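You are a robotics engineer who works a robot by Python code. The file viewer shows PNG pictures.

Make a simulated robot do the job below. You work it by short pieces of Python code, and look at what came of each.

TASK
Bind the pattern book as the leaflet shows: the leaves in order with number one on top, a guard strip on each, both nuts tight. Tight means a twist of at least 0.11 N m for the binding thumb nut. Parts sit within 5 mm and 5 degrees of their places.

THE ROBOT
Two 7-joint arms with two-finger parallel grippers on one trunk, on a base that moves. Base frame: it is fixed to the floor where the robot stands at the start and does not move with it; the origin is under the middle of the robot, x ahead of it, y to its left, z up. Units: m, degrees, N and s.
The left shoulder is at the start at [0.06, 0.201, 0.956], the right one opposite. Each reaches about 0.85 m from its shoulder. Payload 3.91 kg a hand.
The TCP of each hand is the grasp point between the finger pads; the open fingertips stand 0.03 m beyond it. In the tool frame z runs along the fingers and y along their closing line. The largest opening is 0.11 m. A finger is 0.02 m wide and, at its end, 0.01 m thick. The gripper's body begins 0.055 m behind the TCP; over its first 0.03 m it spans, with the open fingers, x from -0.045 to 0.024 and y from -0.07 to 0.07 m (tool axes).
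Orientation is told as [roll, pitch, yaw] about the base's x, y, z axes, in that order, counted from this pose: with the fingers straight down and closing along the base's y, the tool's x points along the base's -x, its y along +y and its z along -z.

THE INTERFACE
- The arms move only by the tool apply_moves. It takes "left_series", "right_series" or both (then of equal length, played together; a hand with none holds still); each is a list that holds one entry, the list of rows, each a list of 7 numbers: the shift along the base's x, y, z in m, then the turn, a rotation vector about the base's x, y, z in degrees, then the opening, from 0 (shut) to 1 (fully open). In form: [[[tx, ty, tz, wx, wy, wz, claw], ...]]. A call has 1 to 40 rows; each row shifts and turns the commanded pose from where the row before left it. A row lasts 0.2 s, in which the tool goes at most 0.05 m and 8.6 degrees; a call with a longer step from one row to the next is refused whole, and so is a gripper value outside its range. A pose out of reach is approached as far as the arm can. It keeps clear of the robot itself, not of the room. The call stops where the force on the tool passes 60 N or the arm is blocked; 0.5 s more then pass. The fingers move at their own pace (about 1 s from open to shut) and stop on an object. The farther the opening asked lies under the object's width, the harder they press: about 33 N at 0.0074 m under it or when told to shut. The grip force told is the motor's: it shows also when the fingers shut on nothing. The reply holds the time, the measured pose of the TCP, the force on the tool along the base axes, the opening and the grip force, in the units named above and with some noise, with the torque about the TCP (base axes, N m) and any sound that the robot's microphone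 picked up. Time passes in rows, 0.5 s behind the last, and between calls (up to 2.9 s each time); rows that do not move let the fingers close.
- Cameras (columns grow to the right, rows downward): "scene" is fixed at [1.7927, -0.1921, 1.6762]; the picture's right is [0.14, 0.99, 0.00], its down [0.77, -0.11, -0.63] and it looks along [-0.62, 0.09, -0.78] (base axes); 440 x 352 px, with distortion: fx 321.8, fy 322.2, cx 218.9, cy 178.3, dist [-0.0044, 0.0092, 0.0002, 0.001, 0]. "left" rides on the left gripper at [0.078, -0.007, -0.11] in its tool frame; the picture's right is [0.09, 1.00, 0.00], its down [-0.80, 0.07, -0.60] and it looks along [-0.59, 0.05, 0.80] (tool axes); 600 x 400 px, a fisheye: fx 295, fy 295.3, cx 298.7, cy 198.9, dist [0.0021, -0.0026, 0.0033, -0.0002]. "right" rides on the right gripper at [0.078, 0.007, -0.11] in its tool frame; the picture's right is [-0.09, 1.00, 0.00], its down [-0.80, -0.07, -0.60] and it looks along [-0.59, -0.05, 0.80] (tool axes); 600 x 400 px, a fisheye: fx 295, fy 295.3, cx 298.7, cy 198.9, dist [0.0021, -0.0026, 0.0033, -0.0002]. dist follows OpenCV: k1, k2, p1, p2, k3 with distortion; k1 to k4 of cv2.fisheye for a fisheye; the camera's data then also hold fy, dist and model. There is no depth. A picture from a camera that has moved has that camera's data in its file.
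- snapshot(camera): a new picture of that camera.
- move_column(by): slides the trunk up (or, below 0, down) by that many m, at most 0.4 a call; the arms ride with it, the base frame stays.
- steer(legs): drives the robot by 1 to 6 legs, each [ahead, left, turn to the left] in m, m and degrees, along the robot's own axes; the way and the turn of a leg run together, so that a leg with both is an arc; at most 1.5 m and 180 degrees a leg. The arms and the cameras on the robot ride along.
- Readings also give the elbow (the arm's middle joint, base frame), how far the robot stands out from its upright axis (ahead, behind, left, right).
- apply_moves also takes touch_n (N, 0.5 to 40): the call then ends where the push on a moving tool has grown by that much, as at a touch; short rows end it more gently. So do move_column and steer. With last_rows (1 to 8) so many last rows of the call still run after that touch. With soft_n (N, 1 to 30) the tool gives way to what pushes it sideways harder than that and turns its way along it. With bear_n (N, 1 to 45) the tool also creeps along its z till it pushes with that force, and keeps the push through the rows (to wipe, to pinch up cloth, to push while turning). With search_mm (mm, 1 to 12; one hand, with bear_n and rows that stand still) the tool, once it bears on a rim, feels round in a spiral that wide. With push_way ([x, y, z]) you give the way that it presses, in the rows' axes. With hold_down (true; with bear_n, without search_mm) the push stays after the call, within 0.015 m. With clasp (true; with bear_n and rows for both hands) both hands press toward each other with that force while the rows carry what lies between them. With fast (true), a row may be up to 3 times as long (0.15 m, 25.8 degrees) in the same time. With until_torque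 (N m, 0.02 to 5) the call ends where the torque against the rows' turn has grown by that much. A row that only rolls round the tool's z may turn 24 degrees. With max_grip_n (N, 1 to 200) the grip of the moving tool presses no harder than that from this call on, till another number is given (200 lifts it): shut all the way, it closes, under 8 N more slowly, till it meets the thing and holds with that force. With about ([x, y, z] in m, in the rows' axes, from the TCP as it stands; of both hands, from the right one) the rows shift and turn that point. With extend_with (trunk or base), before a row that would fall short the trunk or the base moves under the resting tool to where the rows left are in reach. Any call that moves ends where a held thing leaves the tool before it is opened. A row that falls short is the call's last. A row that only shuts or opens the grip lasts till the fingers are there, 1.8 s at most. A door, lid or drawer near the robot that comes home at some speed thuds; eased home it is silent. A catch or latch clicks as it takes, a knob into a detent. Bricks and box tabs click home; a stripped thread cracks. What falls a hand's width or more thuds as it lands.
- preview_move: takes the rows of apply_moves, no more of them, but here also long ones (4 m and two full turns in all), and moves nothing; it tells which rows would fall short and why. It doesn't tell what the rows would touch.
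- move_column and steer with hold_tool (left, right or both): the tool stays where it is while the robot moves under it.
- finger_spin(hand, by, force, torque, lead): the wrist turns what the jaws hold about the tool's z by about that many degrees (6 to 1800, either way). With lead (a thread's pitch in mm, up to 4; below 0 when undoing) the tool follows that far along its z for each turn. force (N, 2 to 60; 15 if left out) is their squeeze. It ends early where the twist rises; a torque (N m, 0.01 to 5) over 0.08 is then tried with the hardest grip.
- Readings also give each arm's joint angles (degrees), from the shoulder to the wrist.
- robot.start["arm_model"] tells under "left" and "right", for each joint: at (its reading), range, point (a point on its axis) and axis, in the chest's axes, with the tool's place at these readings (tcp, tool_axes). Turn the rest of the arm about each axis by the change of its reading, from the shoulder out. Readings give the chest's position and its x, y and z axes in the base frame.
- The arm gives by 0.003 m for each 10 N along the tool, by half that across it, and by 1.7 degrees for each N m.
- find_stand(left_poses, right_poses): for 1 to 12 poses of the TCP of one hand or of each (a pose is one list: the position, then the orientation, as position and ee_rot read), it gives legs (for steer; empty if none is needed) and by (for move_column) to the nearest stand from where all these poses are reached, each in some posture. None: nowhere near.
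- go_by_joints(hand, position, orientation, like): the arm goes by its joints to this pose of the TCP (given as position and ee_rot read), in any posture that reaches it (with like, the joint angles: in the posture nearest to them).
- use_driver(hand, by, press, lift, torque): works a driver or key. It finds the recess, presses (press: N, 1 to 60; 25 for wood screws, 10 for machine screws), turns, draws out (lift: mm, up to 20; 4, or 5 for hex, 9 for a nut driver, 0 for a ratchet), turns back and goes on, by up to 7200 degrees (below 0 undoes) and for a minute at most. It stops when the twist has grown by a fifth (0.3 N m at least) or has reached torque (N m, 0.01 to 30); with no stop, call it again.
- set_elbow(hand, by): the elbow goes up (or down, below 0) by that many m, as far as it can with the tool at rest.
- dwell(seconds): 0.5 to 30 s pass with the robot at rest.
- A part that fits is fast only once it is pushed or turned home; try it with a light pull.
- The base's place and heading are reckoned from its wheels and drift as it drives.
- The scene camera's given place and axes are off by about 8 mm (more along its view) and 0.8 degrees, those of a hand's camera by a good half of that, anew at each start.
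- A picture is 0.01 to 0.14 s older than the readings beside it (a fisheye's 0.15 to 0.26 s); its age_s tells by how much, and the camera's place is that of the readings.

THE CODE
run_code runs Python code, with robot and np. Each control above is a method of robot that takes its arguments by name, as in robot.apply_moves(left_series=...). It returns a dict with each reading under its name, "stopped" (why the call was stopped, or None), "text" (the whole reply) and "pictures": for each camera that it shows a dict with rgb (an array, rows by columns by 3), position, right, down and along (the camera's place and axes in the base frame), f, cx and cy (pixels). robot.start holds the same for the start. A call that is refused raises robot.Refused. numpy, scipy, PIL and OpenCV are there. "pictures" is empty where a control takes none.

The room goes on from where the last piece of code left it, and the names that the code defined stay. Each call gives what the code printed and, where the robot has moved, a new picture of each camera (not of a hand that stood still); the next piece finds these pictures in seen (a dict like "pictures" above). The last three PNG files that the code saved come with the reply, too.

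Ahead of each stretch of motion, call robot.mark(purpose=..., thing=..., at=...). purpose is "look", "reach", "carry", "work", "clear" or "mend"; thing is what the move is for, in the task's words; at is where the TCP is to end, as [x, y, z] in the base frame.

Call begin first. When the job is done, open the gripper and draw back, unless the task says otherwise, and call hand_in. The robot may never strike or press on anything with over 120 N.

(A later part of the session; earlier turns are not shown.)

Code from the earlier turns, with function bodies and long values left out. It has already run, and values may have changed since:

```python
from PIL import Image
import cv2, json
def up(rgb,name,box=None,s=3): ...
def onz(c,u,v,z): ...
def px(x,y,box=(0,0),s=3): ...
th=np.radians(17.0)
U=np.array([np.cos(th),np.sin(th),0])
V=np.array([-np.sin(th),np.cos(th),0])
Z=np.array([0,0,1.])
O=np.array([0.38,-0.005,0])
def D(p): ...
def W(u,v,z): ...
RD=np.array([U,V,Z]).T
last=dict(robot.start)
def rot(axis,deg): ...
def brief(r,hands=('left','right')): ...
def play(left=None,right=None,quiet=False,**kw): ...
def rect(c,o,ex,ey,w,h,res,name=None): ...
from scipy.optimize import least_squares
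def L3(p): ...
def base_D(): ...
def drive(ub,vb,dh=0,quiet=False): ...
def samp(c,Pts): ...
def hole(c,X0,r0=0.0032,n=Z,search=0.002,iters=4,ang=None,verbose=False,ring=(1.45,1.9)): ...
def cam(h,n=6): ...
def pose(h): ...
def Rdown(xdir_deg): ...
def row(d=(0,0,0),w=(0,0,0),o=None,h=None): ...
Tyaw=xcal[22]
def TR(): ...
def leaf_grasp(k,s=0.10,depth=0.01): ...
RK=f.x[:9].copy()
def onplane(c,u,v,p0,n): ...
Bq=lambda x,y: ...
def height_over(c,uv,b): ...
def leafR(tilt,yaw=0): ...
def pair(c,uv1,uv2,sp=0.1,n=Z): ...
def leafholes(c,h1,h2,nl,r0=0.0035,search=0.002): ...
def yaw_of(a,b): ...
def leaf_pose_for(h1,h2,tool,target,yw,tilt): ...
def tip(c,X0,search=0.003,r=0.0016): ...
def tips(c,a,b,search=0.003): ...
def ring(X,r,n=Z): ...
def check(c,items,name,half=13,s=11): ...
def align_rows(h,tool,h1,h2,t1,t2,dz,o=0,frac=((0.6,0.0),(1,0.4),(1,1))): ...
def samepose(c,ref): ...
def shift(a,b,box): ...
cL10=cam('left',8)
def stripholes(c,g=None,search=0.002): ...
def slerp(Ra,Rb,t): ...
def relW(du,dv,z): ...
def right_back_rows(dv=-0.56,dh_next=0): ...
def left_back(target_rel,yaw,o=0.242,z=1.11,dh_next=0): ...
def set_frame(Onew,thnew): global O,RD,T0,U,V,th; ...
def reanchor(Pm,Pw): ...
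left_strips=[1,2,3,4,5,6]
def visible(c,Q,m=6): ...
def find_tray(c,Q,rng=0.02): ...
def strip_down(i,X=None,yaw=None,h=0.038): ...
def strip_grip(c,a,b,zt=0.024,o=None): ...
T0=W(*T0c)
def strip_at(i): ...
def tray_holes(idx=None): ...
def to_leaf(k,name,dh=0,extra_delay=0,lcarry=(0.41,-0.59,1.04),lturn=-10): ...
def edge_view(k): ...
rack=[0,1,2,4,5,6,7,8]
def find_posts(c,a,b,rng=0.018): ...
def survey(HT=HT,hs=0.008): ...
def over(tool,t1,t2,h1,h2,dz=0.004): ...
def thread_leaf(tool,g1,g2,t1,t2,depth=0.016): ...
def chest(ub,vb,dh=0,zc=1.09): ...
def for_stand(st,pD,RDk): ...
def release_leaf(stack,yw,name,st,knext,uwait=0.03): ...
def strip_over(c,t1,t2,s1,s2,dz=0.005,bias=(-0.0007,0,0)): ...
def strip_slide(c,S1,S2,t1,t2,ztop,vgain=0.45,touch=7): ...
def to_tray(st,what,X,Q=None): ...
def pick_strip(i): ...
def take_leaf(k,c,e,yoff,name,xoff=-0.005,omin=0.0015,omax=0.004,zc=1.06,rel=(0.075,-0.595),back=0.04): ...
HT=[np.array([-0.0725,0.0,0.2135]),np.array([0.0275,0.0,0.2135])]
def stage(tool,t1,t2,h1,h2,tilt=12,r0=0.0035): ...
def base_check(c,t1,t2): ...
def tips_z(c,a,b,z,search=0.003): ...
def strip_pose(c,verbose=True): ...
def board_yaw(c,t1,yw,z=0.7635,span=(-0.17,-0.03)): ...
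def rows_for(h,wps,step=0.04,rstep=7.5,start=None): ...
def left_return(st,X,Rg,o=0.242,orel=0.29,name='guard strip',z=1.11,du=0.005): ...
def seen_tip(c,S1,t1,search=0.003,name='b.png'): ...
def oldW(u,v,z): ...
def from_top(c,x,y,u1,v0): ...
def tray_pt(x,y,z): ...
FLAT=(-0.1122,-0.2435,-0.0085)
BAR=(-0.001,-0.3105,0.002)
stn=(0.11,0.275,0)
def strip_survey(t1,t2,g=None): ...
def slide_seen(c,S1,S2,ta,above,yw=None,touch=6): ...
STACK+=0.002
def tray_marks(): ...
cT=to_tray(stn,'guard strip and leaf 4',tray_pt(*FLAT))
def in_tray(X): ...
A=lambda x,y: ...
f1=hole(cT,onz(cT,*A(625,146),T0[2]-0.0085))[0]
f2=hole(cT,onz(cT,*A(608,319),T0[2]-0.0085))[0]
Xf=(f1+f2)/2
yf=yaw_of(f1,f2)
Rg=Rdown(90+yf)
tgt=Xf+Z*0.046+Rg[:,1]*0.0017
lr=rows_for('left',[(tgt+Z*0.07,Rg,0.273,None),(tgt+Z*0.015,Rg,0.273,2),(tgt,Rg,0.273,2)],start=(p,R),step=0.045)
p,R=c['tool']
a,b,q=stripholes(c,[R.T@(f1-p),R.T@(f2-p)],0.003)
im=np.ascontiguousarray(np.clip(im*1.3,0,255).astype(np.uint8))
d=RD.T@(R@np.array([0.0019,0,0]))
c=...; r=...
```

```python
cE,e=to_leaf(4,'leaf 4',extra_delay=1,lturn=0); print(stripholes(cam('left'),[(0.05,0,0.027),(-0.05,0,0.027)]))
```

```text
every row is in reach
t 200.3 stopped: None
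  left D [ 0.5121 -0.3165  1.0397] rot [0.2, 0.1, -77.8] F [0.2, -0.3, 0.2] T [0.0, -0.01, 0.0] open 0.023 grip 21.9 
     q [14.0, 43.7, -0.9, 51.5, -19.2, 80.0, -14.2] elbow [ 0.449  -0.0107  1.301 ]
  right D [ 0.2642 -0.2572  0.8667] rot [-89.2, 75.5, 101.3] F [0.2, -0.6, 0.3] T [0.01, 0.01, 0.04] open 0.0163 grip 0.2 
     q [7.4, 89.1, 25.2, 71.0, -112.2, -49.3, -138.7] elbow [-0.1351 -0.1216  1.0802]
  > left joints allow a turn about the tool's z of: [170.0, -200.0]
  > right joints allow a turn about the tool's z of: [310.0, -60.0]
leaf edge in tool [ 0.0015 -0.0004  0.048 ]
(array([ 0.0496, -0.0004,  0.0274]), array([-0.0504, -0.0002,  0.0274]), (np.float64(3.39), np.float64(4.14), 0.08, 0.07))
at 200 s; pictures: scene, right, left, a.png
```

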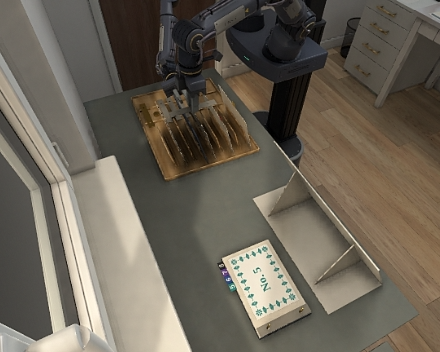

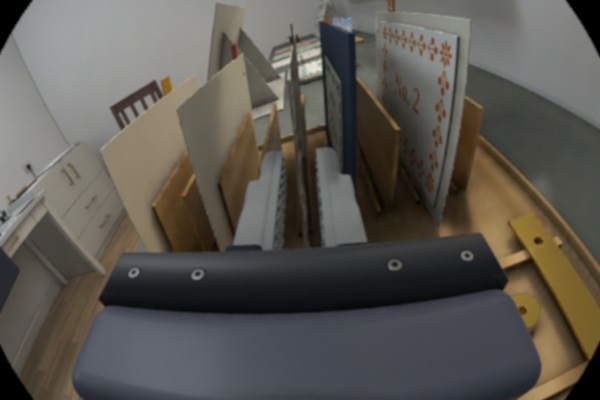

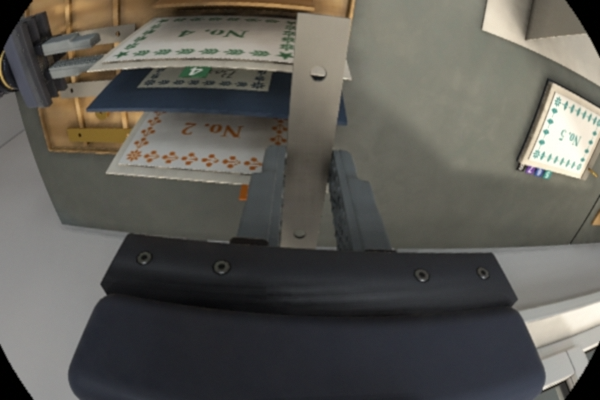

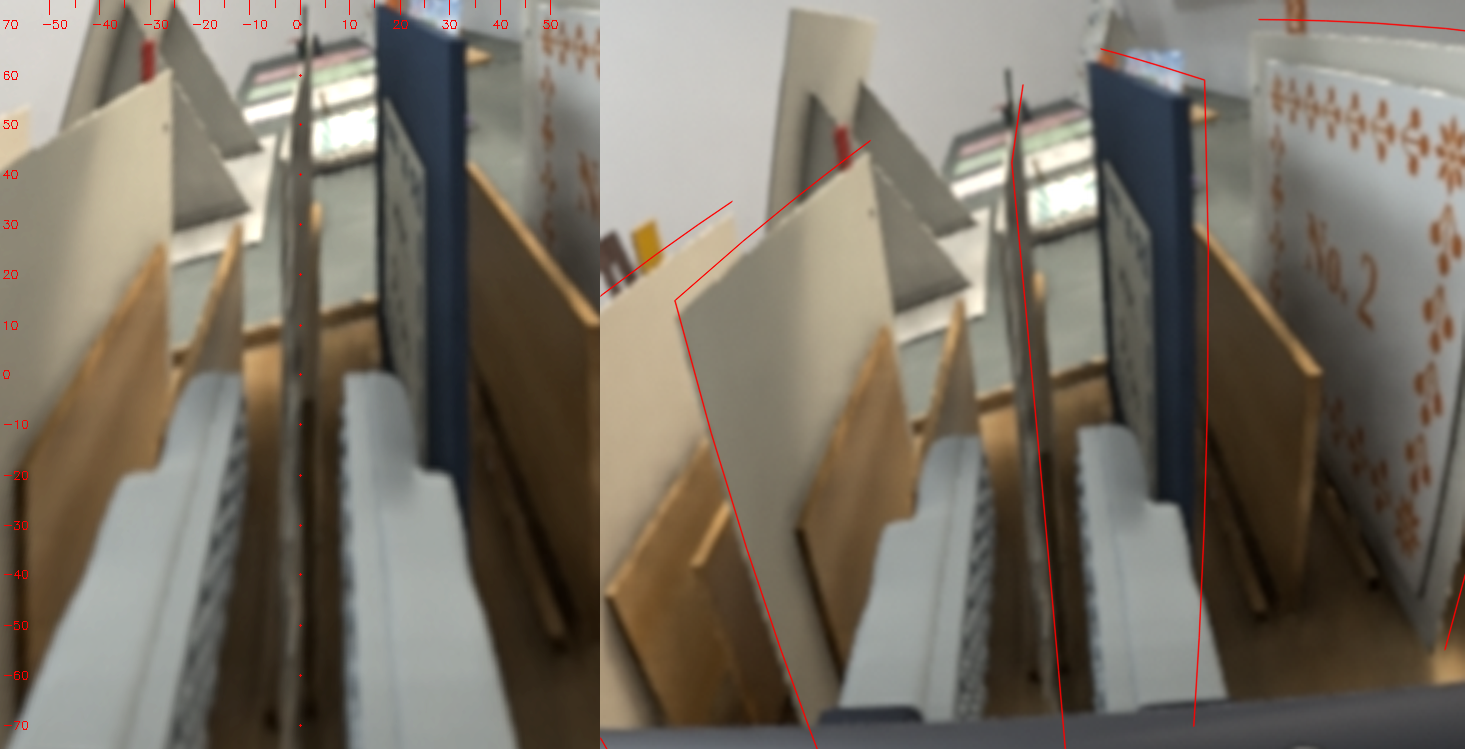

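```python
def take_leaf(k,c,e,yoff,name,xoff=-0.003,omin=0.0015,omax=0.004,zc=1.06,rel=(0.075,-0.595),path=((0.195,0.04),)):
    p,R=c['tool']; pg,Rg=leaf_grasp(k)
    d=R@np.array([e[0]+xoff,yoff,e[2]+0.01])
    r=play(right=rows_for('right',[(p+R@np.array([e[0]+xoff,yoff,0.012]),Rg,0.146,1),(p+d,Rg,0.146,3)],start=(p,R)),quiet=True)
    F=np.linalg.norm(last['right_contact_force'])
    if r['stopped'] or F>3: brief(r,['right']); return False
    r=play(right=[row(o=0.0)],max_grip_n=200)
    if not omin<last['right_opening']<omax or np.linalg.norm(last['right_contact_force'])>8: return False
    robot.mark(purpose='carry',thing=name,at=L3(W(0.915,-0.367,0.84)))
    al=RK[4]; up_=TR()@np.array([0,-np.sin(al),np.cos(al)]); nrm=TR()@np.array([0,np.cos(al),np.sin(al)])
    p,R=pose('right'); b=base_D()
    w=[(p+up_*0.022+nrm*0.0015,R,0,1)]+[(p+up_*h+nrm*0.004-TR()[:,0]*bk,R,0,None) for h,bk in path]+[(relW(*rel,zc),leafR(11,-1.7+b[2]),0,None)]
    rr=rows_for('right',w,start=(p,R),rstep=8); t=robot.preview_move(right_series=[rr])['text']; print(t)
    if not t.startswith('every row'): return False
    r=play(right=rr); rack.remove(k); return omin<last['right_opening']<omax
ok=take_leaf(4,cE,e,-0.0017,'leaf 4',path=((0.05,0.10),(0.195,0.145))); print(ok)
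if ok:
    r=drive(0.787,0.252,-2,quiet=True); print(r['stopped'])
    cl,tool,t1,t2,h1,h2=survey(HT)
```

```text
t 202.2 stopped: None
  right D [ 0.3215 -0.2595  0.8673] rot [-90.7, 75.6, 100.1] F [0.6, 0.6, -0.2] T [0.04, 0.01, 0.16] open 0.0025 grip 32.8 
     q [0.8, 93.8, 26.9, 64.0, -110.1, -46.9, -137.5] elbow [-0.0883 -0.1196  1.0684]
  > right joints allow a turn about the tool's z of: [310.0, -60.0]
every row is in reach
t 206.2 stopped: None
  right D [ 0.1803 -0.3238  1.0615] rot [-78.7, 0.4, 102.5] F [-0.2, -0.9, -0.3] T [-0.02, 0.01, -0.01] open 0.0025 grip 32.6 
     q [-3.7, 58.2, 7.5, 69.9, -116.7, -60.7, -29.8] elbow [-0.134  -0.0688  1.2631]
  > right joints allow a turn about the tool's z of: [200.0, -160.0]
True
leg [ 0.01   0.681 -1.879] base [ 0.8008  0.2608 -2.2213]
None
coarse posts 0.28 [ 1.133  -0.2975  0.809 ] [ 1.125  -0.3973  0.809 ]
tips [ 1.1313 -0.2982  0.8083] [ 1.1241 -0.398   0.8083] (np.float64(7.7), np.float64(8.7)) -4.108112177135822
holes [ 1.0689 -0.2783  1.0183] [ 1.0609 -0.378   1.0183] (np.float64(3.56), np.float64(3.36), 0.03, 0.04) in tool [-0.0751 -0.0011  0.2168] [ 0.0249 -0.0001  0.2158]
at 210 s; pictures: scene, right, left, a.png
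```

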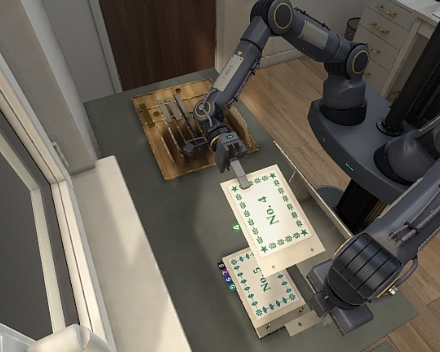

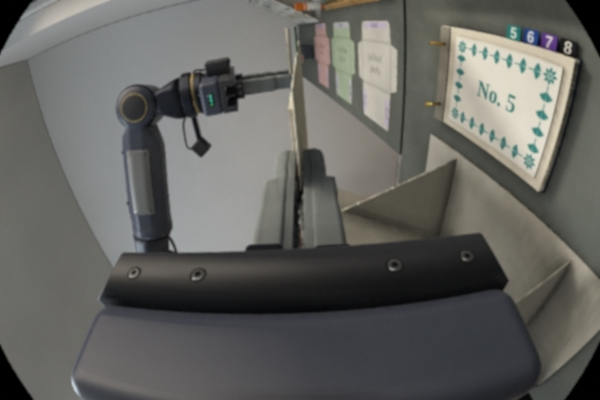

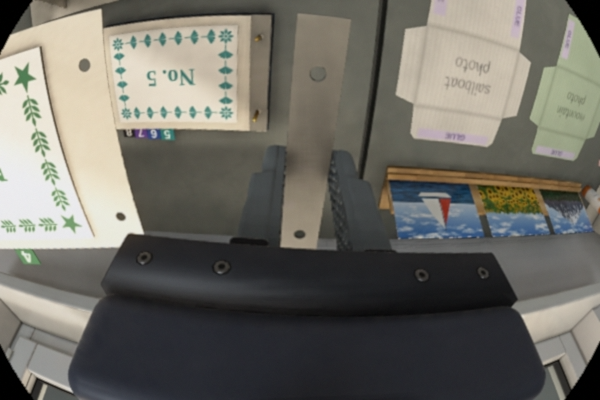

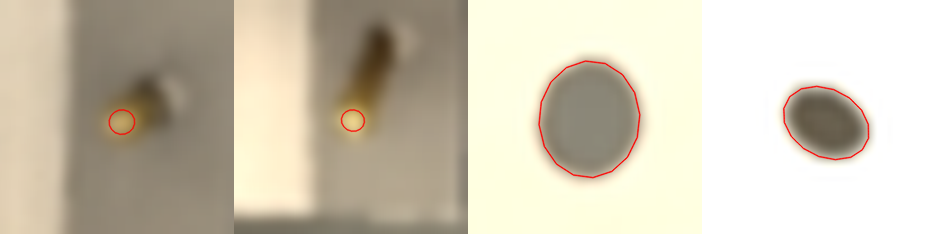

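```python
def over(cst,tool,t1,t2,h1,h2,dz=0.005,r0=0.0035):
    assert abs(t1[2]-0.809)<0.003 and 0.007<h1[2]-t1[2]<0.024,(t1,h1)
    play(right=align_rows('right',tool,h1,h2,t1,t2,dz,frac=((0.65,0.1),(1,0.55),(1,1))),quiet=True)
    cl=samepose(cam('left',8),cst); tool=pose('right'); nl=-tool[1][:,1]
    g1,g2,q=leafholes(cl,t1+Z*dz,t2+Z*dz,nl,search=0.003); print('over',q,RD.T@(g1-t1)*1e3,RD.T@(g2-t2)*1e3)
    check(cl,[(g1,0.0035,nl),(g2,0.0035,nl),(t1,0.0016,Z),(t2,0.0016,Z)],'b.png',s=9)
    ta,sa=seen_tip(cl,g1,t1,name='c.png')
    return cl,tool,g1,g2,ta
cst,tool,t1,t2,h1,h2=stage(tool,t1,t2,h1,h2)
cl,tool,g1,g2,ta=over(cst,tool,t1,t2,h1,h2)
```

```text
t 211.9 stopped: None
  left D [ 1.1821 -0.3559  0.8647] rot [0.1, 0.0, -79.7] F [-0.8, -1.3, -0.2] T [0.02, 0.01, 0.01] open 0.023 grip 21.9 
     q [18.9, 58.3, -2.3, 55.5, -19.6, 60.4, -13.1] elbow [ 1.1372 -0.0866  1.2272]
  right D [ 0.8907 -0.3622  0.8677] rot [-78.2, 0.1, 101.0] F [-0.4, -0.1, -1.0] T [0.01, 0.04, 0.01] open 0.0025 grip 33.0 
     q [-2.4, 86.8, 5.5, 49.6, -115.2, -61.1, -39.6] elbow [ 0.5894 -0.1283  1.1104]
  > left joints allow a turn about the tool's z of: [170.0, -210.0]
  > right joints allow a turn about the tool's z of: [210.0, -140.0]
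coarse posts 0.367 [ 1.1338 -0.2987  0.8083] [ 1.1256 -0.3985  0.8083]
tips [ 1.1318 -0.2987  0.8082] [ 1.1248 -0.3984  0.8082] (np.float64(17.6), np.float64(14.4)) -4.024390933786613
holes [ 1.1072 -0.2996  0.8221] [ 1.1012 -0.3994  0.8221] (np.float64(3.5), np.float64(3.49), 0.05, 0.04) in tool [-0.075   0.0003  0.2174] [0.025  0.0006 0.2174]
shift [23.9481  3.1413 -8.8337] turn -0.59
over (np.float64(3.48), np.float64(3.7), 0.04, 0.06) [0.2092 1.734  4.0013] [0.3244 1.7259 4.0013]
seen tip vs hole [-0.4    -1.1    -4.0013] vs reckoned [-0.1908  0.634   0.    ] 105.5
at 213 s; pictures: scene, right, left, a.png, b.png, c.png
```

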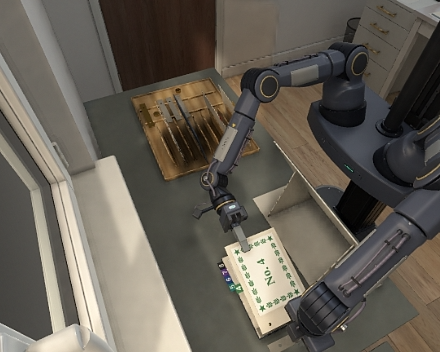

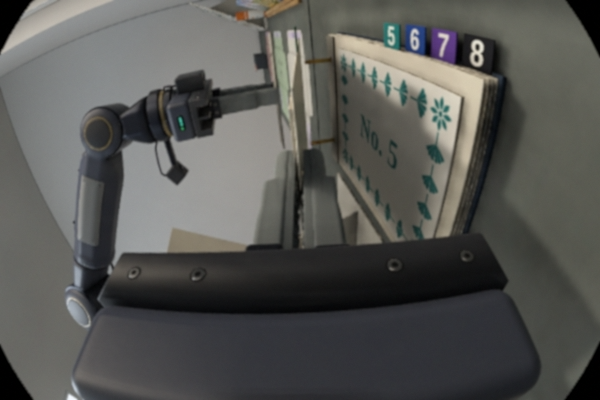

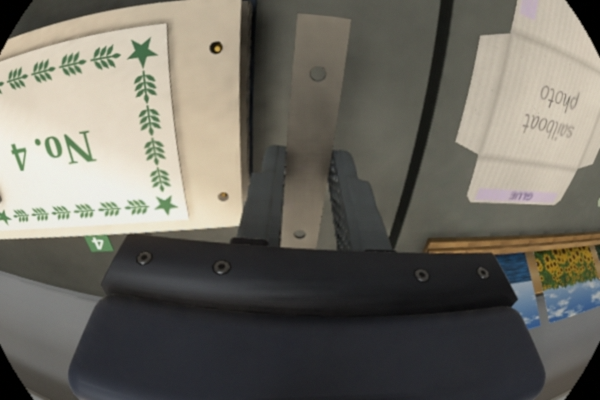

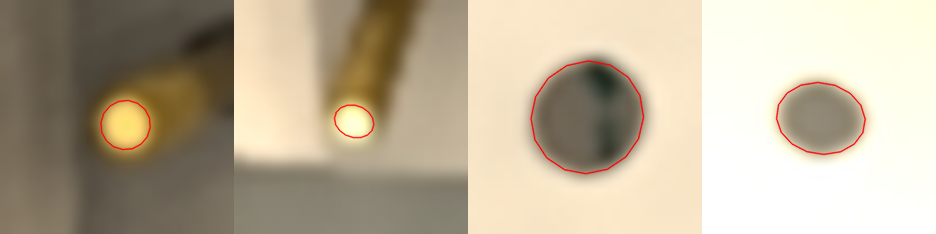

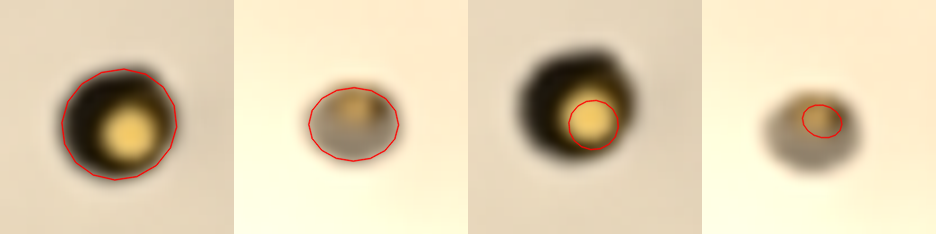

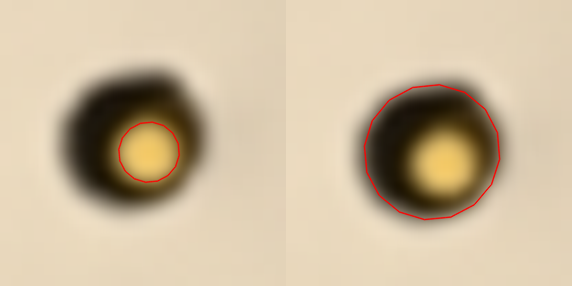

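```python
dd=(ta-t1)*0.7; ok=thread_leaf(tool,g1,g2,t1+dd,t2+dd,0.0145); print(ok)
```

```text
shift [ -0.4112  -1.0408 -18.5013] turn -0.07
t 214.4 stopped: None
  right D [ 0.9145 -0.3586  0.8419] rot [-78.0, 0.0, 100.5] F [0.6, 0.4, -1.3] T [-0.01, 0.1, 0.0] open 0.0019 grip 32.7 
     q [-3.5, 90.7, 6.9, 47.1, -115.0, -58.7, -40.4] elbow [ 0.603  -0.1284  1.0902]
  > right joints allow a turn about the tool's z of: [210.0, -140.0]
holes now [ -0.2058  -2.0925 -14.2017] [ -0.4917  -2.072  -14.2485]
True
at 214 s; pictures: scene, right, a.png
```

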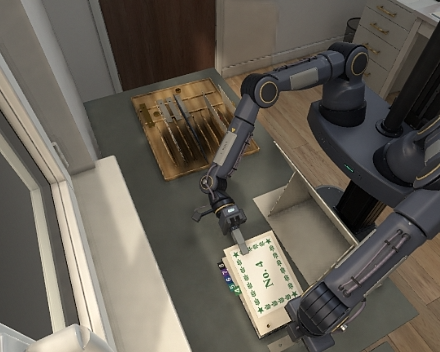

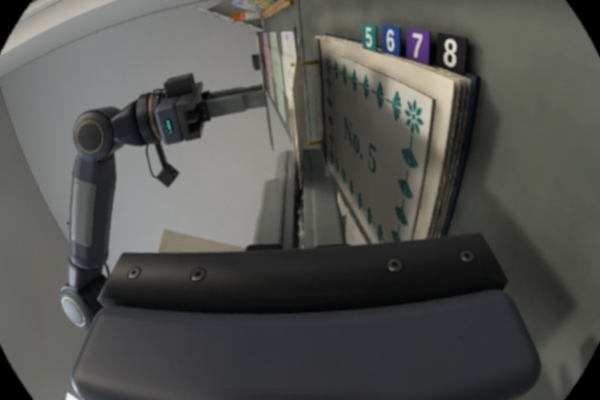

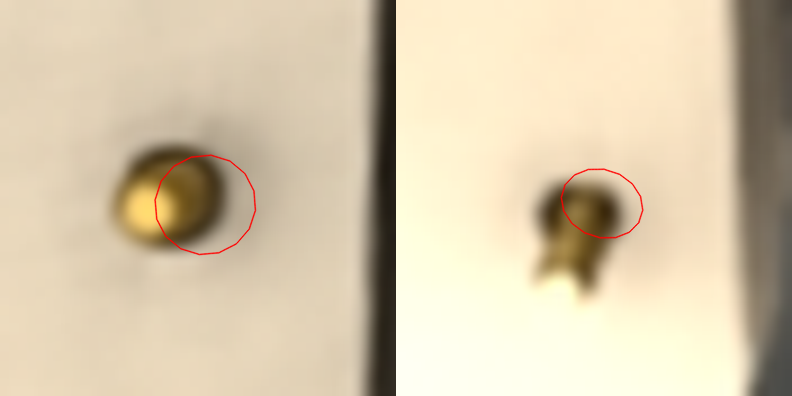

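```python
stn=(0.19,0.355,0)
release_leaf(STACK,yaw_of(t1,t2),'leaf 4',stn,0,uwait=0.03); STACK+=0.0011
def strip_survey(cst,t1,t2,g=None):
    c=samepose(cam('left',8),cst); c['tool']=cst['tool']
    a,b,q=tips_z(c,t1,t2,t1[2],0.004); print('tips moved',RD.T@(a-t1)*1e3,RD.T@(b-t2)*1e3,q,'yaw',yaw_of(a,b),'before',yaw_of(t1,t2),'edge',board_yaw(c,a,yaw_of(a,b))[0])
    s1,s2,q=stripholes(c,g); print('strip holes',s1,s2,q); p,R=c['tool']
    check(c,[(a,0.0016,Z),(b,0.0016,Z),(p+R@s1,0.0035,Z),(p+R@s2,0.0035,Z)],'b.png',s=9)
    up(c['rgb'],'c.png',(0,0,400,260),2)
    return c,a,b,s1,s2
cs,t1,t2,s1,s2=strip_survey(cst,t1,t2,[(0.05,0,0.027),(-0.05,0,0.027)])
```

```text
opening 0.07794634826466354
t 220.5 stopped: None
  right D [ 0.6232 -0.1892  1.0396] rot [-90.4, 75.6, 97.9] F [-0.6, -0.2, -0.4] T [0.01, 0.0, -0.01] open 0.0156 grip 0.0 
     q [36.1, 41.7, 16.5, 100.5, -124.7, -78.8, -126.4] elbow [0.3789 0.0338 1.2783]
  > right joints allow a turn about the tool's z of: [310.0, -70.0]
tips moved [0.85 0.45 0.  ] [0.6187 0.4665 0.    ] (np.float64(11.9), np.float64(-0.23)) yaw -4.157230022947052 before -4.024390933786613 edge -3.9002039553736467
strip holes [ 0.0496 -0.0001  0.027 ] [-0.0504 -0.0002  0.027 ] (np.float64(3.93), np.float64(3.76), 0.05, 0.03)
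at 221 s; pictures: scene, right, b.png, c.png
```

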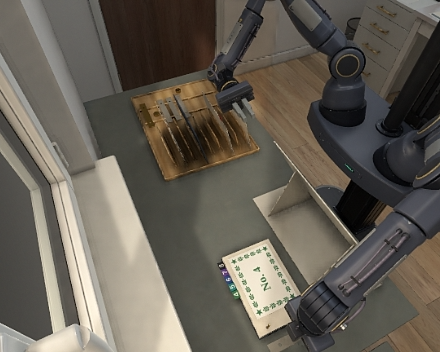

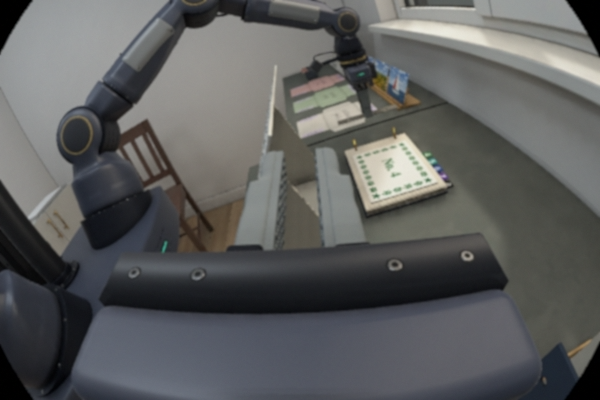

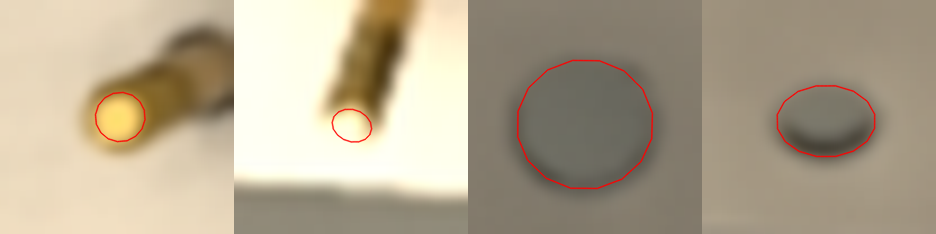

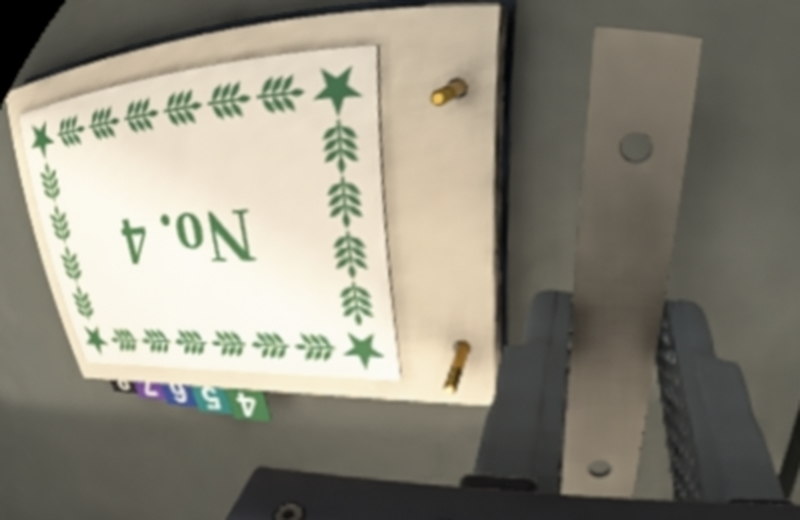

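```python
def register(c0,c1,t1,yw,z,box=(-0.19,-0.028,-0.118,0.018),res=0.0005):
    """correct c1's pose so that the pattern on the level plane z matches that in c0"""
    eu=rot(Z,yw)@U; ev=rot(Z,yw)@V; o=np.array([t1[0],t1[1],z])+eu*box[0]+ev*box[2]; w,h=box[1]-box[0],box[3]-box[2]
    def g(c):
        a=rect(c,o,eu,ev,w,h,res).astype(np.float32).mean(2); a=np.log(a+10); return cv2.GaussianBlur(a,(0,0),1.5)-cv2.GaussianBlur(a,(0,0),10)
    c=dict(c1); c.pop('_sp',None); g0=g(c0); cen=o+eu*w/2+ev*h/2
    def moved(x):
        d=dict(c); Rz=rot(Z,x[3]); d['position']=cen+Rz@(c1['position']-cen)+np.array(x[:3])*1e-3
        for k in('right','down','along'): d[k]=Rz@c1[k]
        return d
    sh_,_=cv2.phaseCorrelate(g0.astype(np.float64),g(c).astype(np.float64)); x0=np.r_[-(eu*sh_[0]+ev*sh_[1])[:2]*res*1e3,0,0]
    def rs(x):
        a=g(moved(x)); k=(a*g0).sum()/(a*a).sum(); return (k*a-g0)[::2,::2].ravel()
    def jac(x): return np.stack([(rs(x+d)-rs(x-d))/(2*np.linalg.norm(d)) for d in np.diag([0.3,0.3,0.5,0.15])],1)
    f=least_squares(rs,x0,jac=jac,loss='soft_l1',f_scale=0.03,max_nfev=12); d=moved(f.x)
    p,R=c1['tool']; Rz=rot(Z,f.x[3]); d['tool']=(cen+Rz@(p-cen)+f.x[:3]*1e-3,Rz@R)
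    print('registered: shift',np.round(RD.T@f.x[:3],2),'turn',round(f.x[3],2),'misfit',round(np.std(f.fun)/np.std(g0),2)); return d
def strip_over(c,t1,t2,s1,s2,dz=0.0065,name='guard strip',**kw):
    p,R=c['tool']; robot.mark(purpose='carry',thing=name+' onto the posts',at=L3((t1+t2)/2+Z*0.002))
    play(left=align_rows('left',c['tool'],p+R@s1,p+R@s2,t1,t2,dz,frac=((0.45,0.15),(0.85,0.4),(1,0.65),(1,0.85),(1,1))),quiet=True)
    c2=register(c,cam('left',8),t1,yaw_of(t1,t2),t1[2]-0.809+STACK+0.002,**kw)
    p,R=c2['tool']; S1,S2=p+R@s1,p+R@s2; print('over',RD.T@(S1-t1)*1e3,RD.T@(S2-t2)*1e3)
    check(c2,[(t1,0.0016,Z),(S1,0.0035,Z),(S2,0.0035,Z)],'a.png',s=11); ta,sa=seen_tip(c2,S1,t1); return c2,S1,S2,ta
cs2,S1,S2,ta=strip_over(cs,t1,t2,s1,s2)
```

```text
shift [-52.9064   9.3891 -22.841 ] turn 0.02
registered: shift [ 1.69  6.29 -2.65] turn -0.1 misfit 0.99
over [3.5076 7.5849 4.0406] [3.2373 7.6049 4.0686]
seen tip vs hole [-1.3     0.2    -4.0406] vs reckoned [2.2076 7.7849 0.    ] 40.5
at 223 s; pictures: scene, left, a.png, b.png
```

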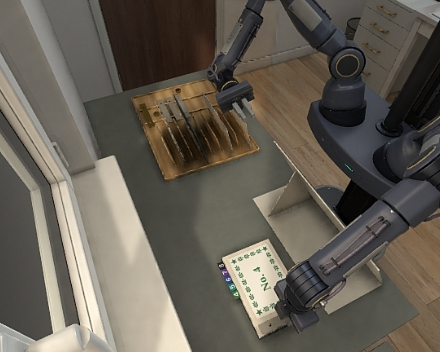

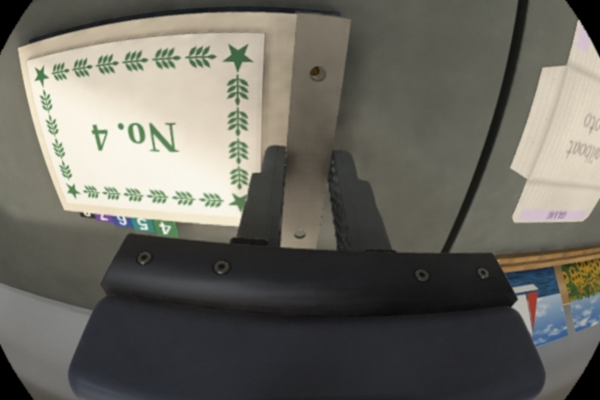

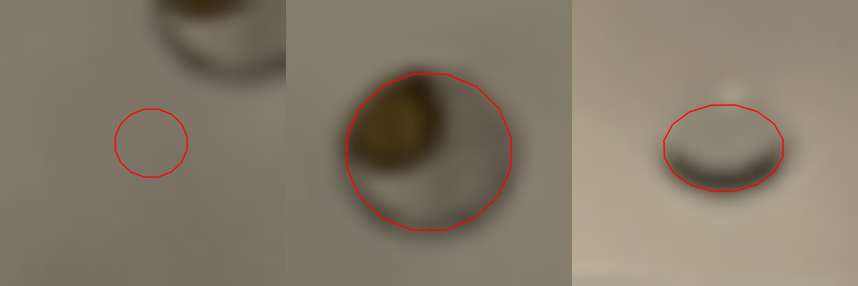

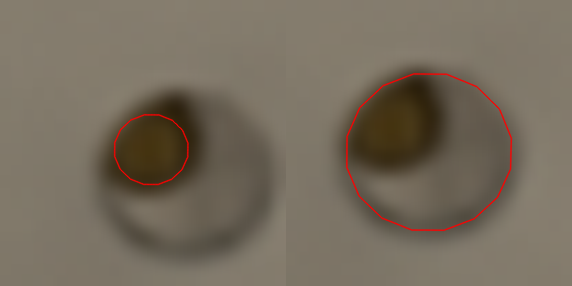

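```python
def register(c0,c1,t1,yw,z,box=(-0.19,-0.032,-0.118,0.018),res=0.0005,show=None):
    eu=rot(Z,yw)@U; ev=rot(Z,yw)@V; o=np.array([t1[0],t1[1],z])+eu*box[0]+ev*box[2]; w,h=box[1]-box[0],box[3]-box[2]
    def g(c,s=1.5):
        a=rect(c,o,eu,ev,w,h,res).astype(np.float32).mean(2); a=np.log(a+10); a=cv2.GaussianBlur(a,(0,0),s)-cv2.GaussianBlur(a,(0,0),12); return np.clip(a,-0.25,0.25)
    c=dict(c1); c.pop('_sp',None); cen=o+eu*w/2+ev*h/2
    def moved(x):
        d=dict(c); Rz=rot(Z,x[3]); d['position']=cen+Rz@(c1['position']-cen)+np.array(x[:3])*1e-3
        for k in('right','down','along'): d[k]=Rz@c1[k]
        return d
    x=np.zeros(4)
    for s in(4,1.5):
        g0=g(c0,s)
        def rs(x): return (g(moved(x),s)-g0)[::2,::2].ravel()
        for it in range(6):
            J=np.stack([(rs(x+d)-rs(x-d))/(2*np.linalg.norm(d)) for d in np.diag([0.3,0.3,0.5,0.15])],1); r_=rs(x); wt=1/np.sqrt(1+(r_/0.04)**2)
            x=x-np.linalg.lstsq(J*wt[:,None],r_*wt,rcond=None)[0]
    d=moved(x); p,R=c1['tool']; Rz=rot(Z,x[3]); d['tool']=(cen+Rz@(p-cen)+x[:3]*1e-3,Rz@R)
    if show: Image.fromarray(np.hstack([rect(c0,o,eu,ev,w,h,res),rect(d,o,eu,ev,w,h,res)])).save(show)
    print('registered: shift',np.round(RD.T@x[:3],2),'turn',round(x[3],2),'misfit',round(np.std(rs(x))/np.std(g0),2)); return d
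craw=cam('left',8)
cs2=register(cs,craw,t1,yaw_of(t1,t2),t1[2]-0.809+STACK+0.002,show='c.png')
p,R=cs2['tool']; S1,S2=p+R@s1,p+R@s2; print('over',RD.T@(S1-t1)*1e3,RD.T@(S2-t2)*1e3); ta,sa=seen_tip(cs2,S1,t1)
print('edge',board_yaw(cs2,ta,-4)[0],'strip',yaw_of(S1,S2))
```

```text
registered: shift [-1.3  -1.26 -0.32] turn 0.04 misfit 0.39
over [0.416  0.3022 6.3745] [0.3772 0.3051 6.4024]
seen tip vs hole [-1.2    -0.3    -6.3745] vs reckoned [-0.784   0.0022  0.    ] 41.0
edge -3.9288932121359847 strip -4.179479385135541
at 223 s; pictures: c.png, b.png
```

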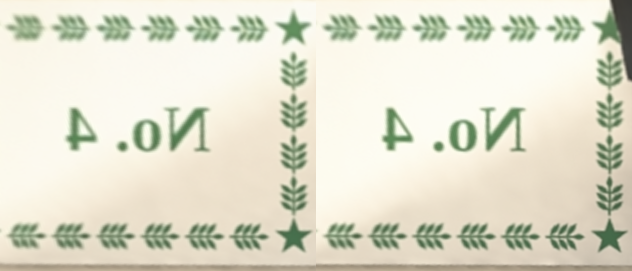

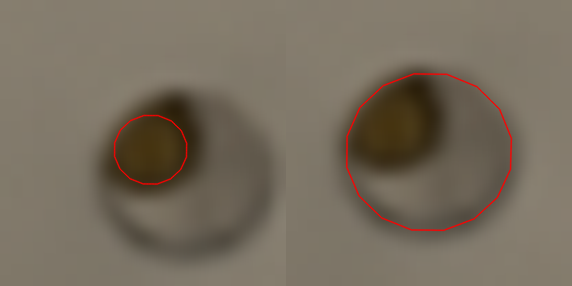

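```python
def leaf_z(c,t1,t2,z0):
    """height of the top leaf under the tips, from its apparent width"""
    ev=(t1-t2)/0.1; eu=np.cross(ev,Z); out=[]
    for off,sg in((0.027,1),(-0.127,-1)):
        g=np.arange(-0.006,0.006,0.0001); X=np.array([t1[0],t1[1],z0])+ev*off
        I=np.mean([samp(c,X+eu*k+g[:,None]*ev*sg) for k in np.linspace(-0.075,-0.05,8)],0).mean(1); d=-np.gradient(I); j=np.argmax(d); s_=slice(max(j-8,0),j+9); w=np.maximum(d[s_],0)**2
        out.append(off+sg*(g[s_]*w).sum()/w.sum())
    wd=out[0]-out[1]; H=c['position'][2]-z0; return wd,(c['position'][2]-H*0.154/wd-t1[2])*1e3
a=onz(cL10,214.98,48.68,0.8088); b=onz(cL10,221.67,193.64,0.8088)
print('leaf 8',leaf_z(cL10,a,b,0.7665)); print('leaf 4',leaf_z(cs,t1,t2,t1[2]-0.809+STACK),(STACK-0.809)*1e3)
cr=cam('right',10); up(cr['rgb'],'a.png',(335,120,465,225),9)
```

```text
leaf 8 (np.float64(0.1552769664816152), np.float64(-40.5811406479567))
leaf 4 (np.float64(0.15668941675307407), np.float64(-26.541705584272602)) -29.900000000000038
at 223 s; pictures: a.png
```

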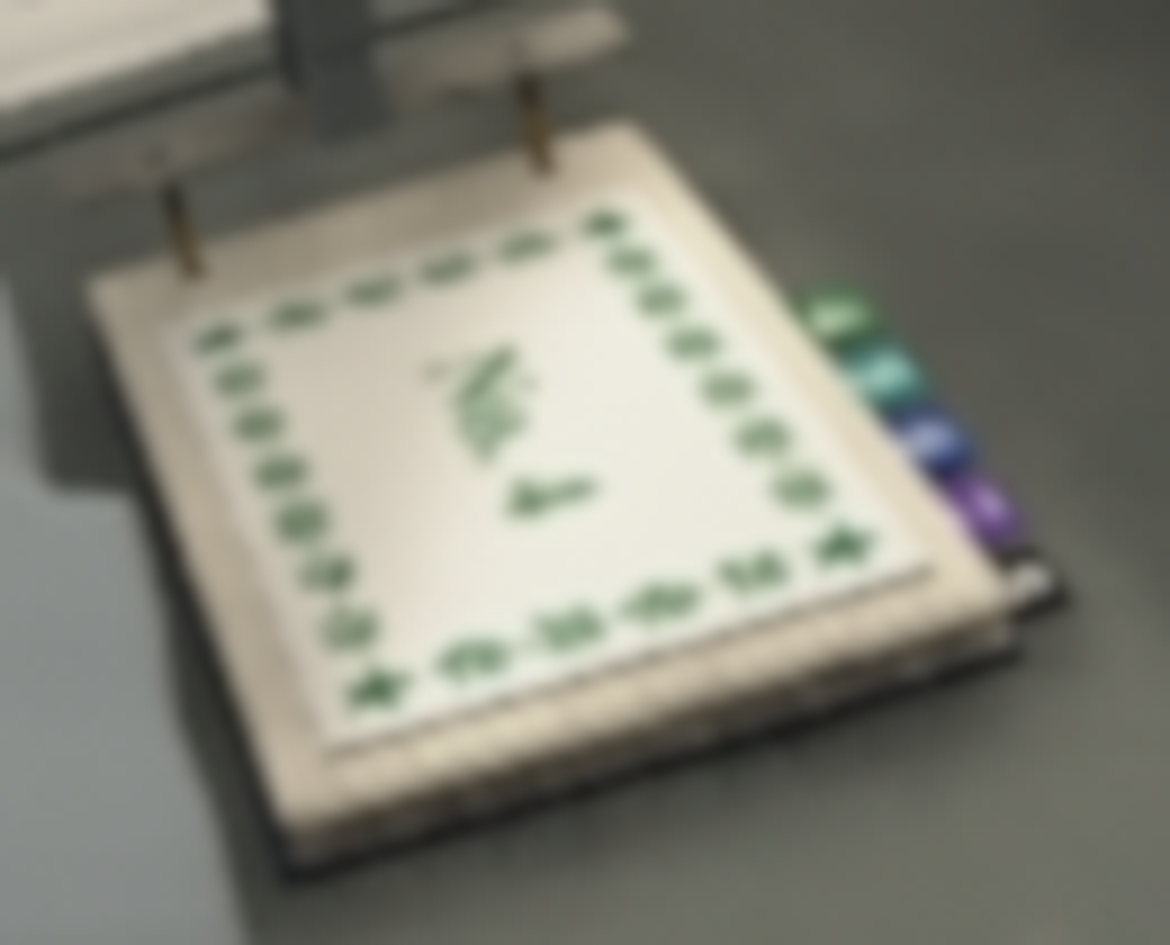

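```python
STACK=0.782
def strip_slide(c,S1,S2,ta,tb,above,touch=5,gain=0.9):
    p,R=c['tool']; e=RD.T@((ta+tb)/2-(S1+S2)/2); dy=yaw_of(ta,tb)-yaw_of(S1,S2); dz=ta[2]-(0.809-STACK-above)-(S1[2]+S2[2])/2
    print('correction',e[:2]*1e3,dy,'down',dz)
    rows=[row((e[0]*gain,e[1]*gain,-0.001),(0,0,dy),0),row((0,0,-0.002),o=0),row((0,0,-0.002),o=0),row((0,0,-0.003),o=0)]+[row((0,0,(dz+0.008)/3),o=0)]*3
    r=play(left=rows,touch_n=touch)
    c2=cam('left',6); up(c2['rgb'],'a.png',(230,0,390,260),3); return not r['stopped']
dd=ta-t1
ok=strip_slide(cs2,S1,S2,t1+dd,t2+dd,0.0075); print(ok)
```

```text
correction [-1.1806 -0.3014] 0.022249362188489386 down -0.02588845585675681
t 224.7 stopped: stopped in row 7 (left hand): the force on the tool changed by as much as was asked; the commanded pose now lies on the row's line, as far along as the tool got
  left D [ 1.1287 -0.3455  0.8255] rot [0.2, 0.0, -79.7] F [0.9, -0.2, -0.3] T [0.0, -0.01, 0.03] open 0.023 grip 22.3 
     q [14.8, 59.7, -3.6, 63.2, -20.4, 53.0, -6.6] elbow [ 1.1185 -0.0915  1.2221]
  > left joints allow a turn about the tool's z of: [180.0, -210.0]
  > stopped in row 7 (left hand): the force on the tool changed by as much as was asked; the commanded pose now lies on the row's line, as far along as the tool got
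False
at 225 s; pictures: scene, left, a.png
```

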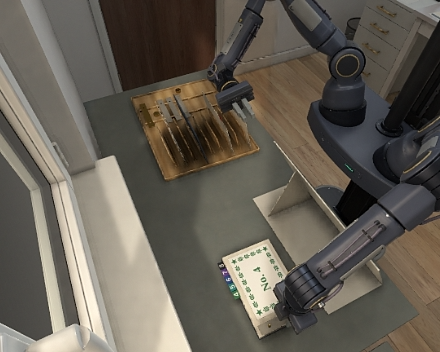

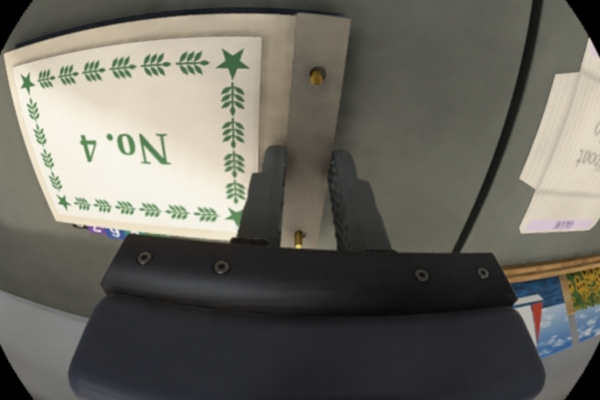

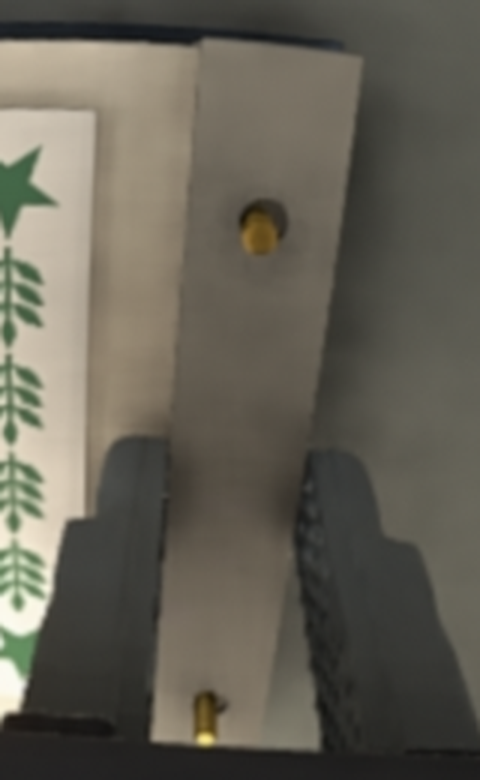

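```python
r=play(left=[row((-0.0008,-0.001,-0.003),o=0),row((0,0,-0.003),o=0),row((0,0,-0.003),o=0)],touch_n=7)
c3=cam('left',6); up(c3['rgb'],'a.png',(230,0,390,260),3)
```

```text
t 225.8 stopped: None
  left D [ 1.1276 -0.3462  0.8158] rot [0.2, 0.0, -79.7] F [0.0, 0.7, 0.0] T [-0.02, 0.05, 0.0] open 0.023 grip 22.2 
     q [14.9, 61.0, -3.7, 62.4, -20.5, 52.4, -6.6] elbow [ 1.1155 -0.0993  1.2103]
  > left joints allow a turn about the tool's z of: [180.0, -210.0]
at 226 s; pictures: scene, left, a.png
```

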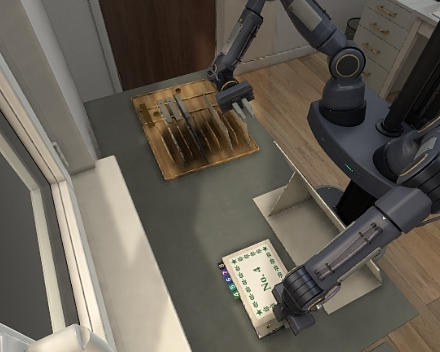

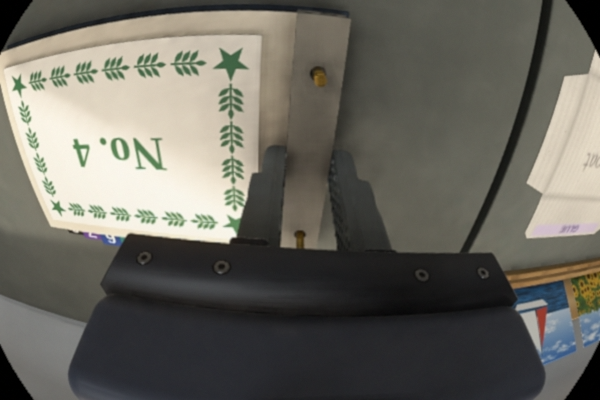

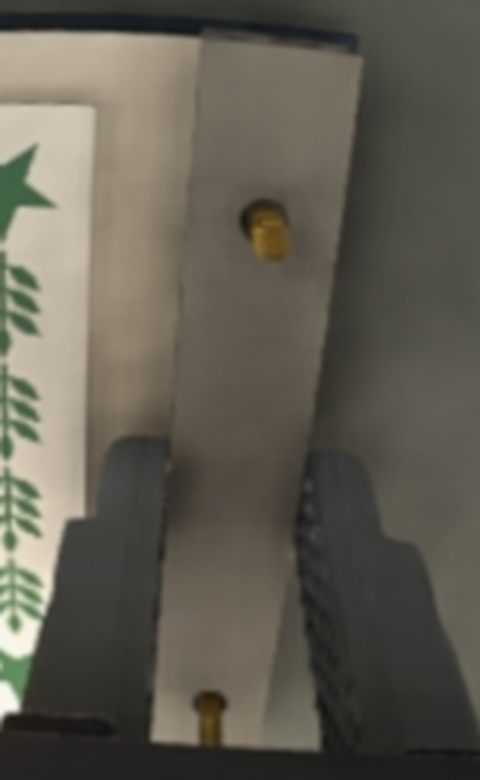

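```python
left_return(stn,strip_at(4),Rdown(180+Tyaw),du=0.012); STACK+=0.002
cT=to_tray(stn,'guard strip and leaf 3',strip_at(4),tray_marks)
```

```text
t 230.5 stopped: None
  left D [ 0.8089 -0.3434  1.1094] rot [-0.4, -0.5, 8.4] F [-0.6, 0.4, 1.2] T [0.0, -0.03, 0.0] open 0.0265 grip 0.1 
     q [-29.9, 56.3, -17.3, 40.3, -5.0, 91.0, 105.4] elbow [ 0.9227 -0.046   1.3096]
  > left joints allow a turn about the tool's z of: [290.0, -70.0]
leg [-0.082 -0.612  2.221] base [ 0.1996  0.3497 -0.5213]
coarse [39.9468 -1.      0.0015  0.008 ]
drift [1.7 8.2] mm -0.67 deg; residuals [0.7 0.3 0.6 0.  0.6 1.6 0.5 0.4]
[0.1903 0.3413 0.147 ]
at 234 s; pictures: scene, right, left, c.png, b.png
```

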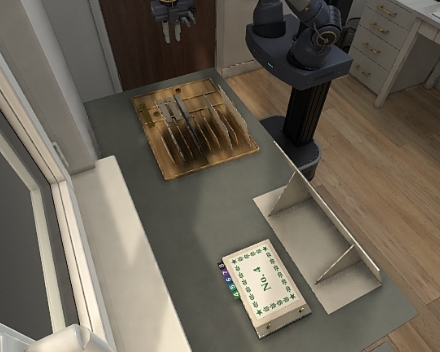

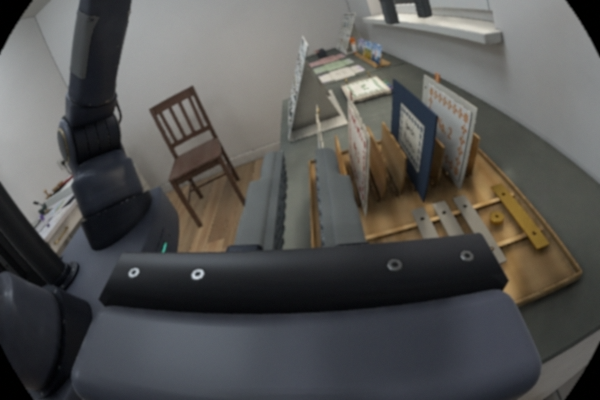

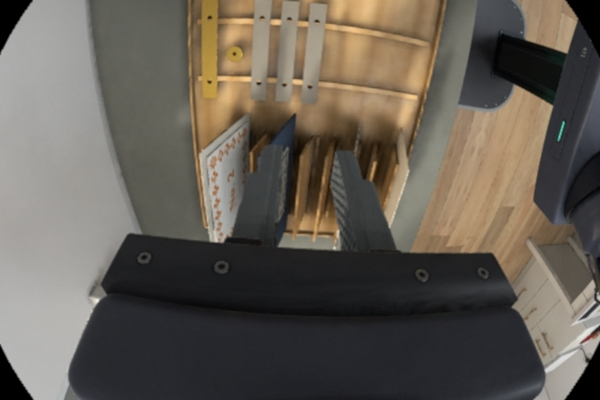

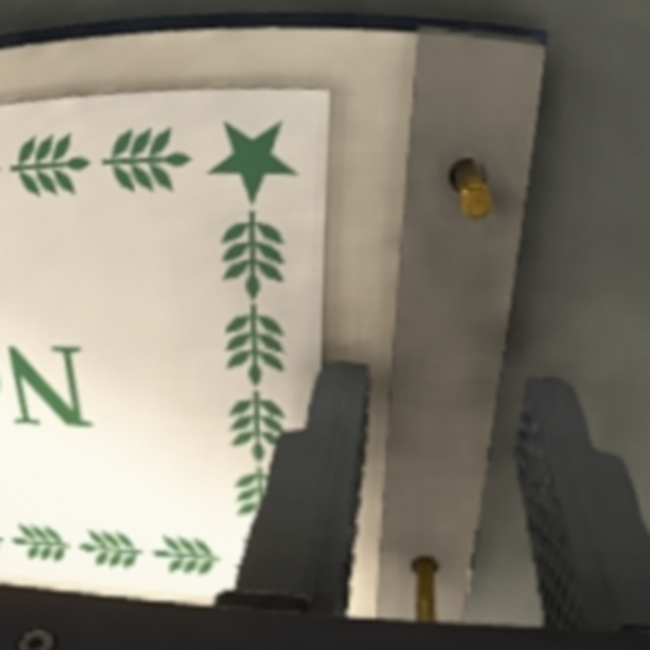

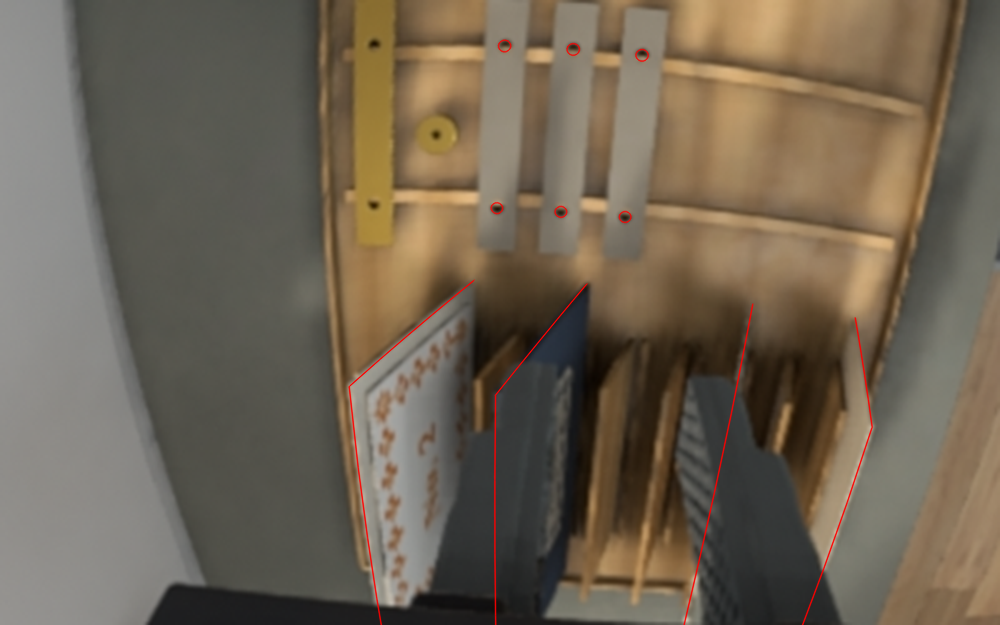

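```python
def pick_strip(i):
    c,a,b=strip_down(i,h=0.040)
    p,R=c['tool']; m=p+R@((a+b)/2); d=m-strip_at(i); print('near-view offset',RD.T@d*1e3)
    ok=strip_grip(c,a,b,0.0238)
    if ok:
        left_strips.remove(i); set_frame(O+d*[1,1,0]*0.5,th); print(stripholes(cam('left')))
    return ok
ok=pick_strip(4); print(ok)
if ok: cE,e=to_leaf(0,'leaf 3',lcarry=(0.41,-0.58,1.12))
```

```text
t 236.3 stopped: None
  left D [ 0.2141 -0.2467  0.8178] rot [-0.1, 0.0, 10.0] F [0.4, 0.6, 0.4] T [0.03, 0.03, 0.0] open 0.0265 grip 0.1 
     q [-24.2, 74.0, -17.1, 61.8, -3.3, 51.2, 106.5] elbow [ 0.2986 -0.0143  1.2172]
  > left joints allow a turn about the tool's z of: [300.0, -90.0]
holes in tool [ 0.0546 -0.0006  0.0404] [-0.0454 -0.0012  0.0404] (np.float64(3.63), np.float64(3.32), 0.06, 0.05)
near-view offset [-1.4864  0.6952  1.3377]
shift [ -4.629   -0.6207 -16.6213] turn -0.2970915502387159
t 238.5 stopped: None
  left D [ 0.2097 -0.2472  0.8007] rot [0.1, -0.3, 9.5] F [0.3, 0.0, 0.3] T [0.01, 0.0, 0.0] open 0.0231 grip 22.7 
     q [-24.0, 76.6, -17.0, 59.9, -3.2, 50.8, 106.6] elbow [ 0.2965 -0.0198  1.202 ]
  > left joints allow a turn about the tool's z of: [300.0, -90.0]
(array([ 0.0482, -0.0002,  0.0237]), array([-0.0518,  0.    ,  0.0237]), (np.float64(3.69), np.float64(3.44), 0.07, 0.07))
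True
every row is in reach
t 243.0 stopped: None
  left D [ 0.6004 -0.2397  1.1228] rot [-0.4, 0.5, -78.1] F [-0.3, 0.1, -0.1] T [0.0, 0.0, -0.02] open 0.0231 grip 23.0 
     q [10.3, 41.6, -4.0, 39.5, -16.6, 94.5, -17.2] elbow [0.5207 0.0619 1.3085]
  right D [ 0.272  -0.1128  0.8673] rot [-90.0, 75.8, 99.7] F [0.7, 0.7, 0.2] T [0.05, 0.02, -0.03] open 0.0156 grip 0.0 
     q [19.4, 80.3, 23.3, 94.8, -108.5, -49.2, -154.7] elbow [-0.1329 -0.0328  1.1007]
  > left joints allow a turn about the tool's z of: [160.0, -200.0]
  > right joints allow a turn about the tool's z of: [330.0, -20.0]
leaf edge in tool [-0.0004  0.0002  0.0496]
at 243 s; pictures: scene, right, left, a.png
```

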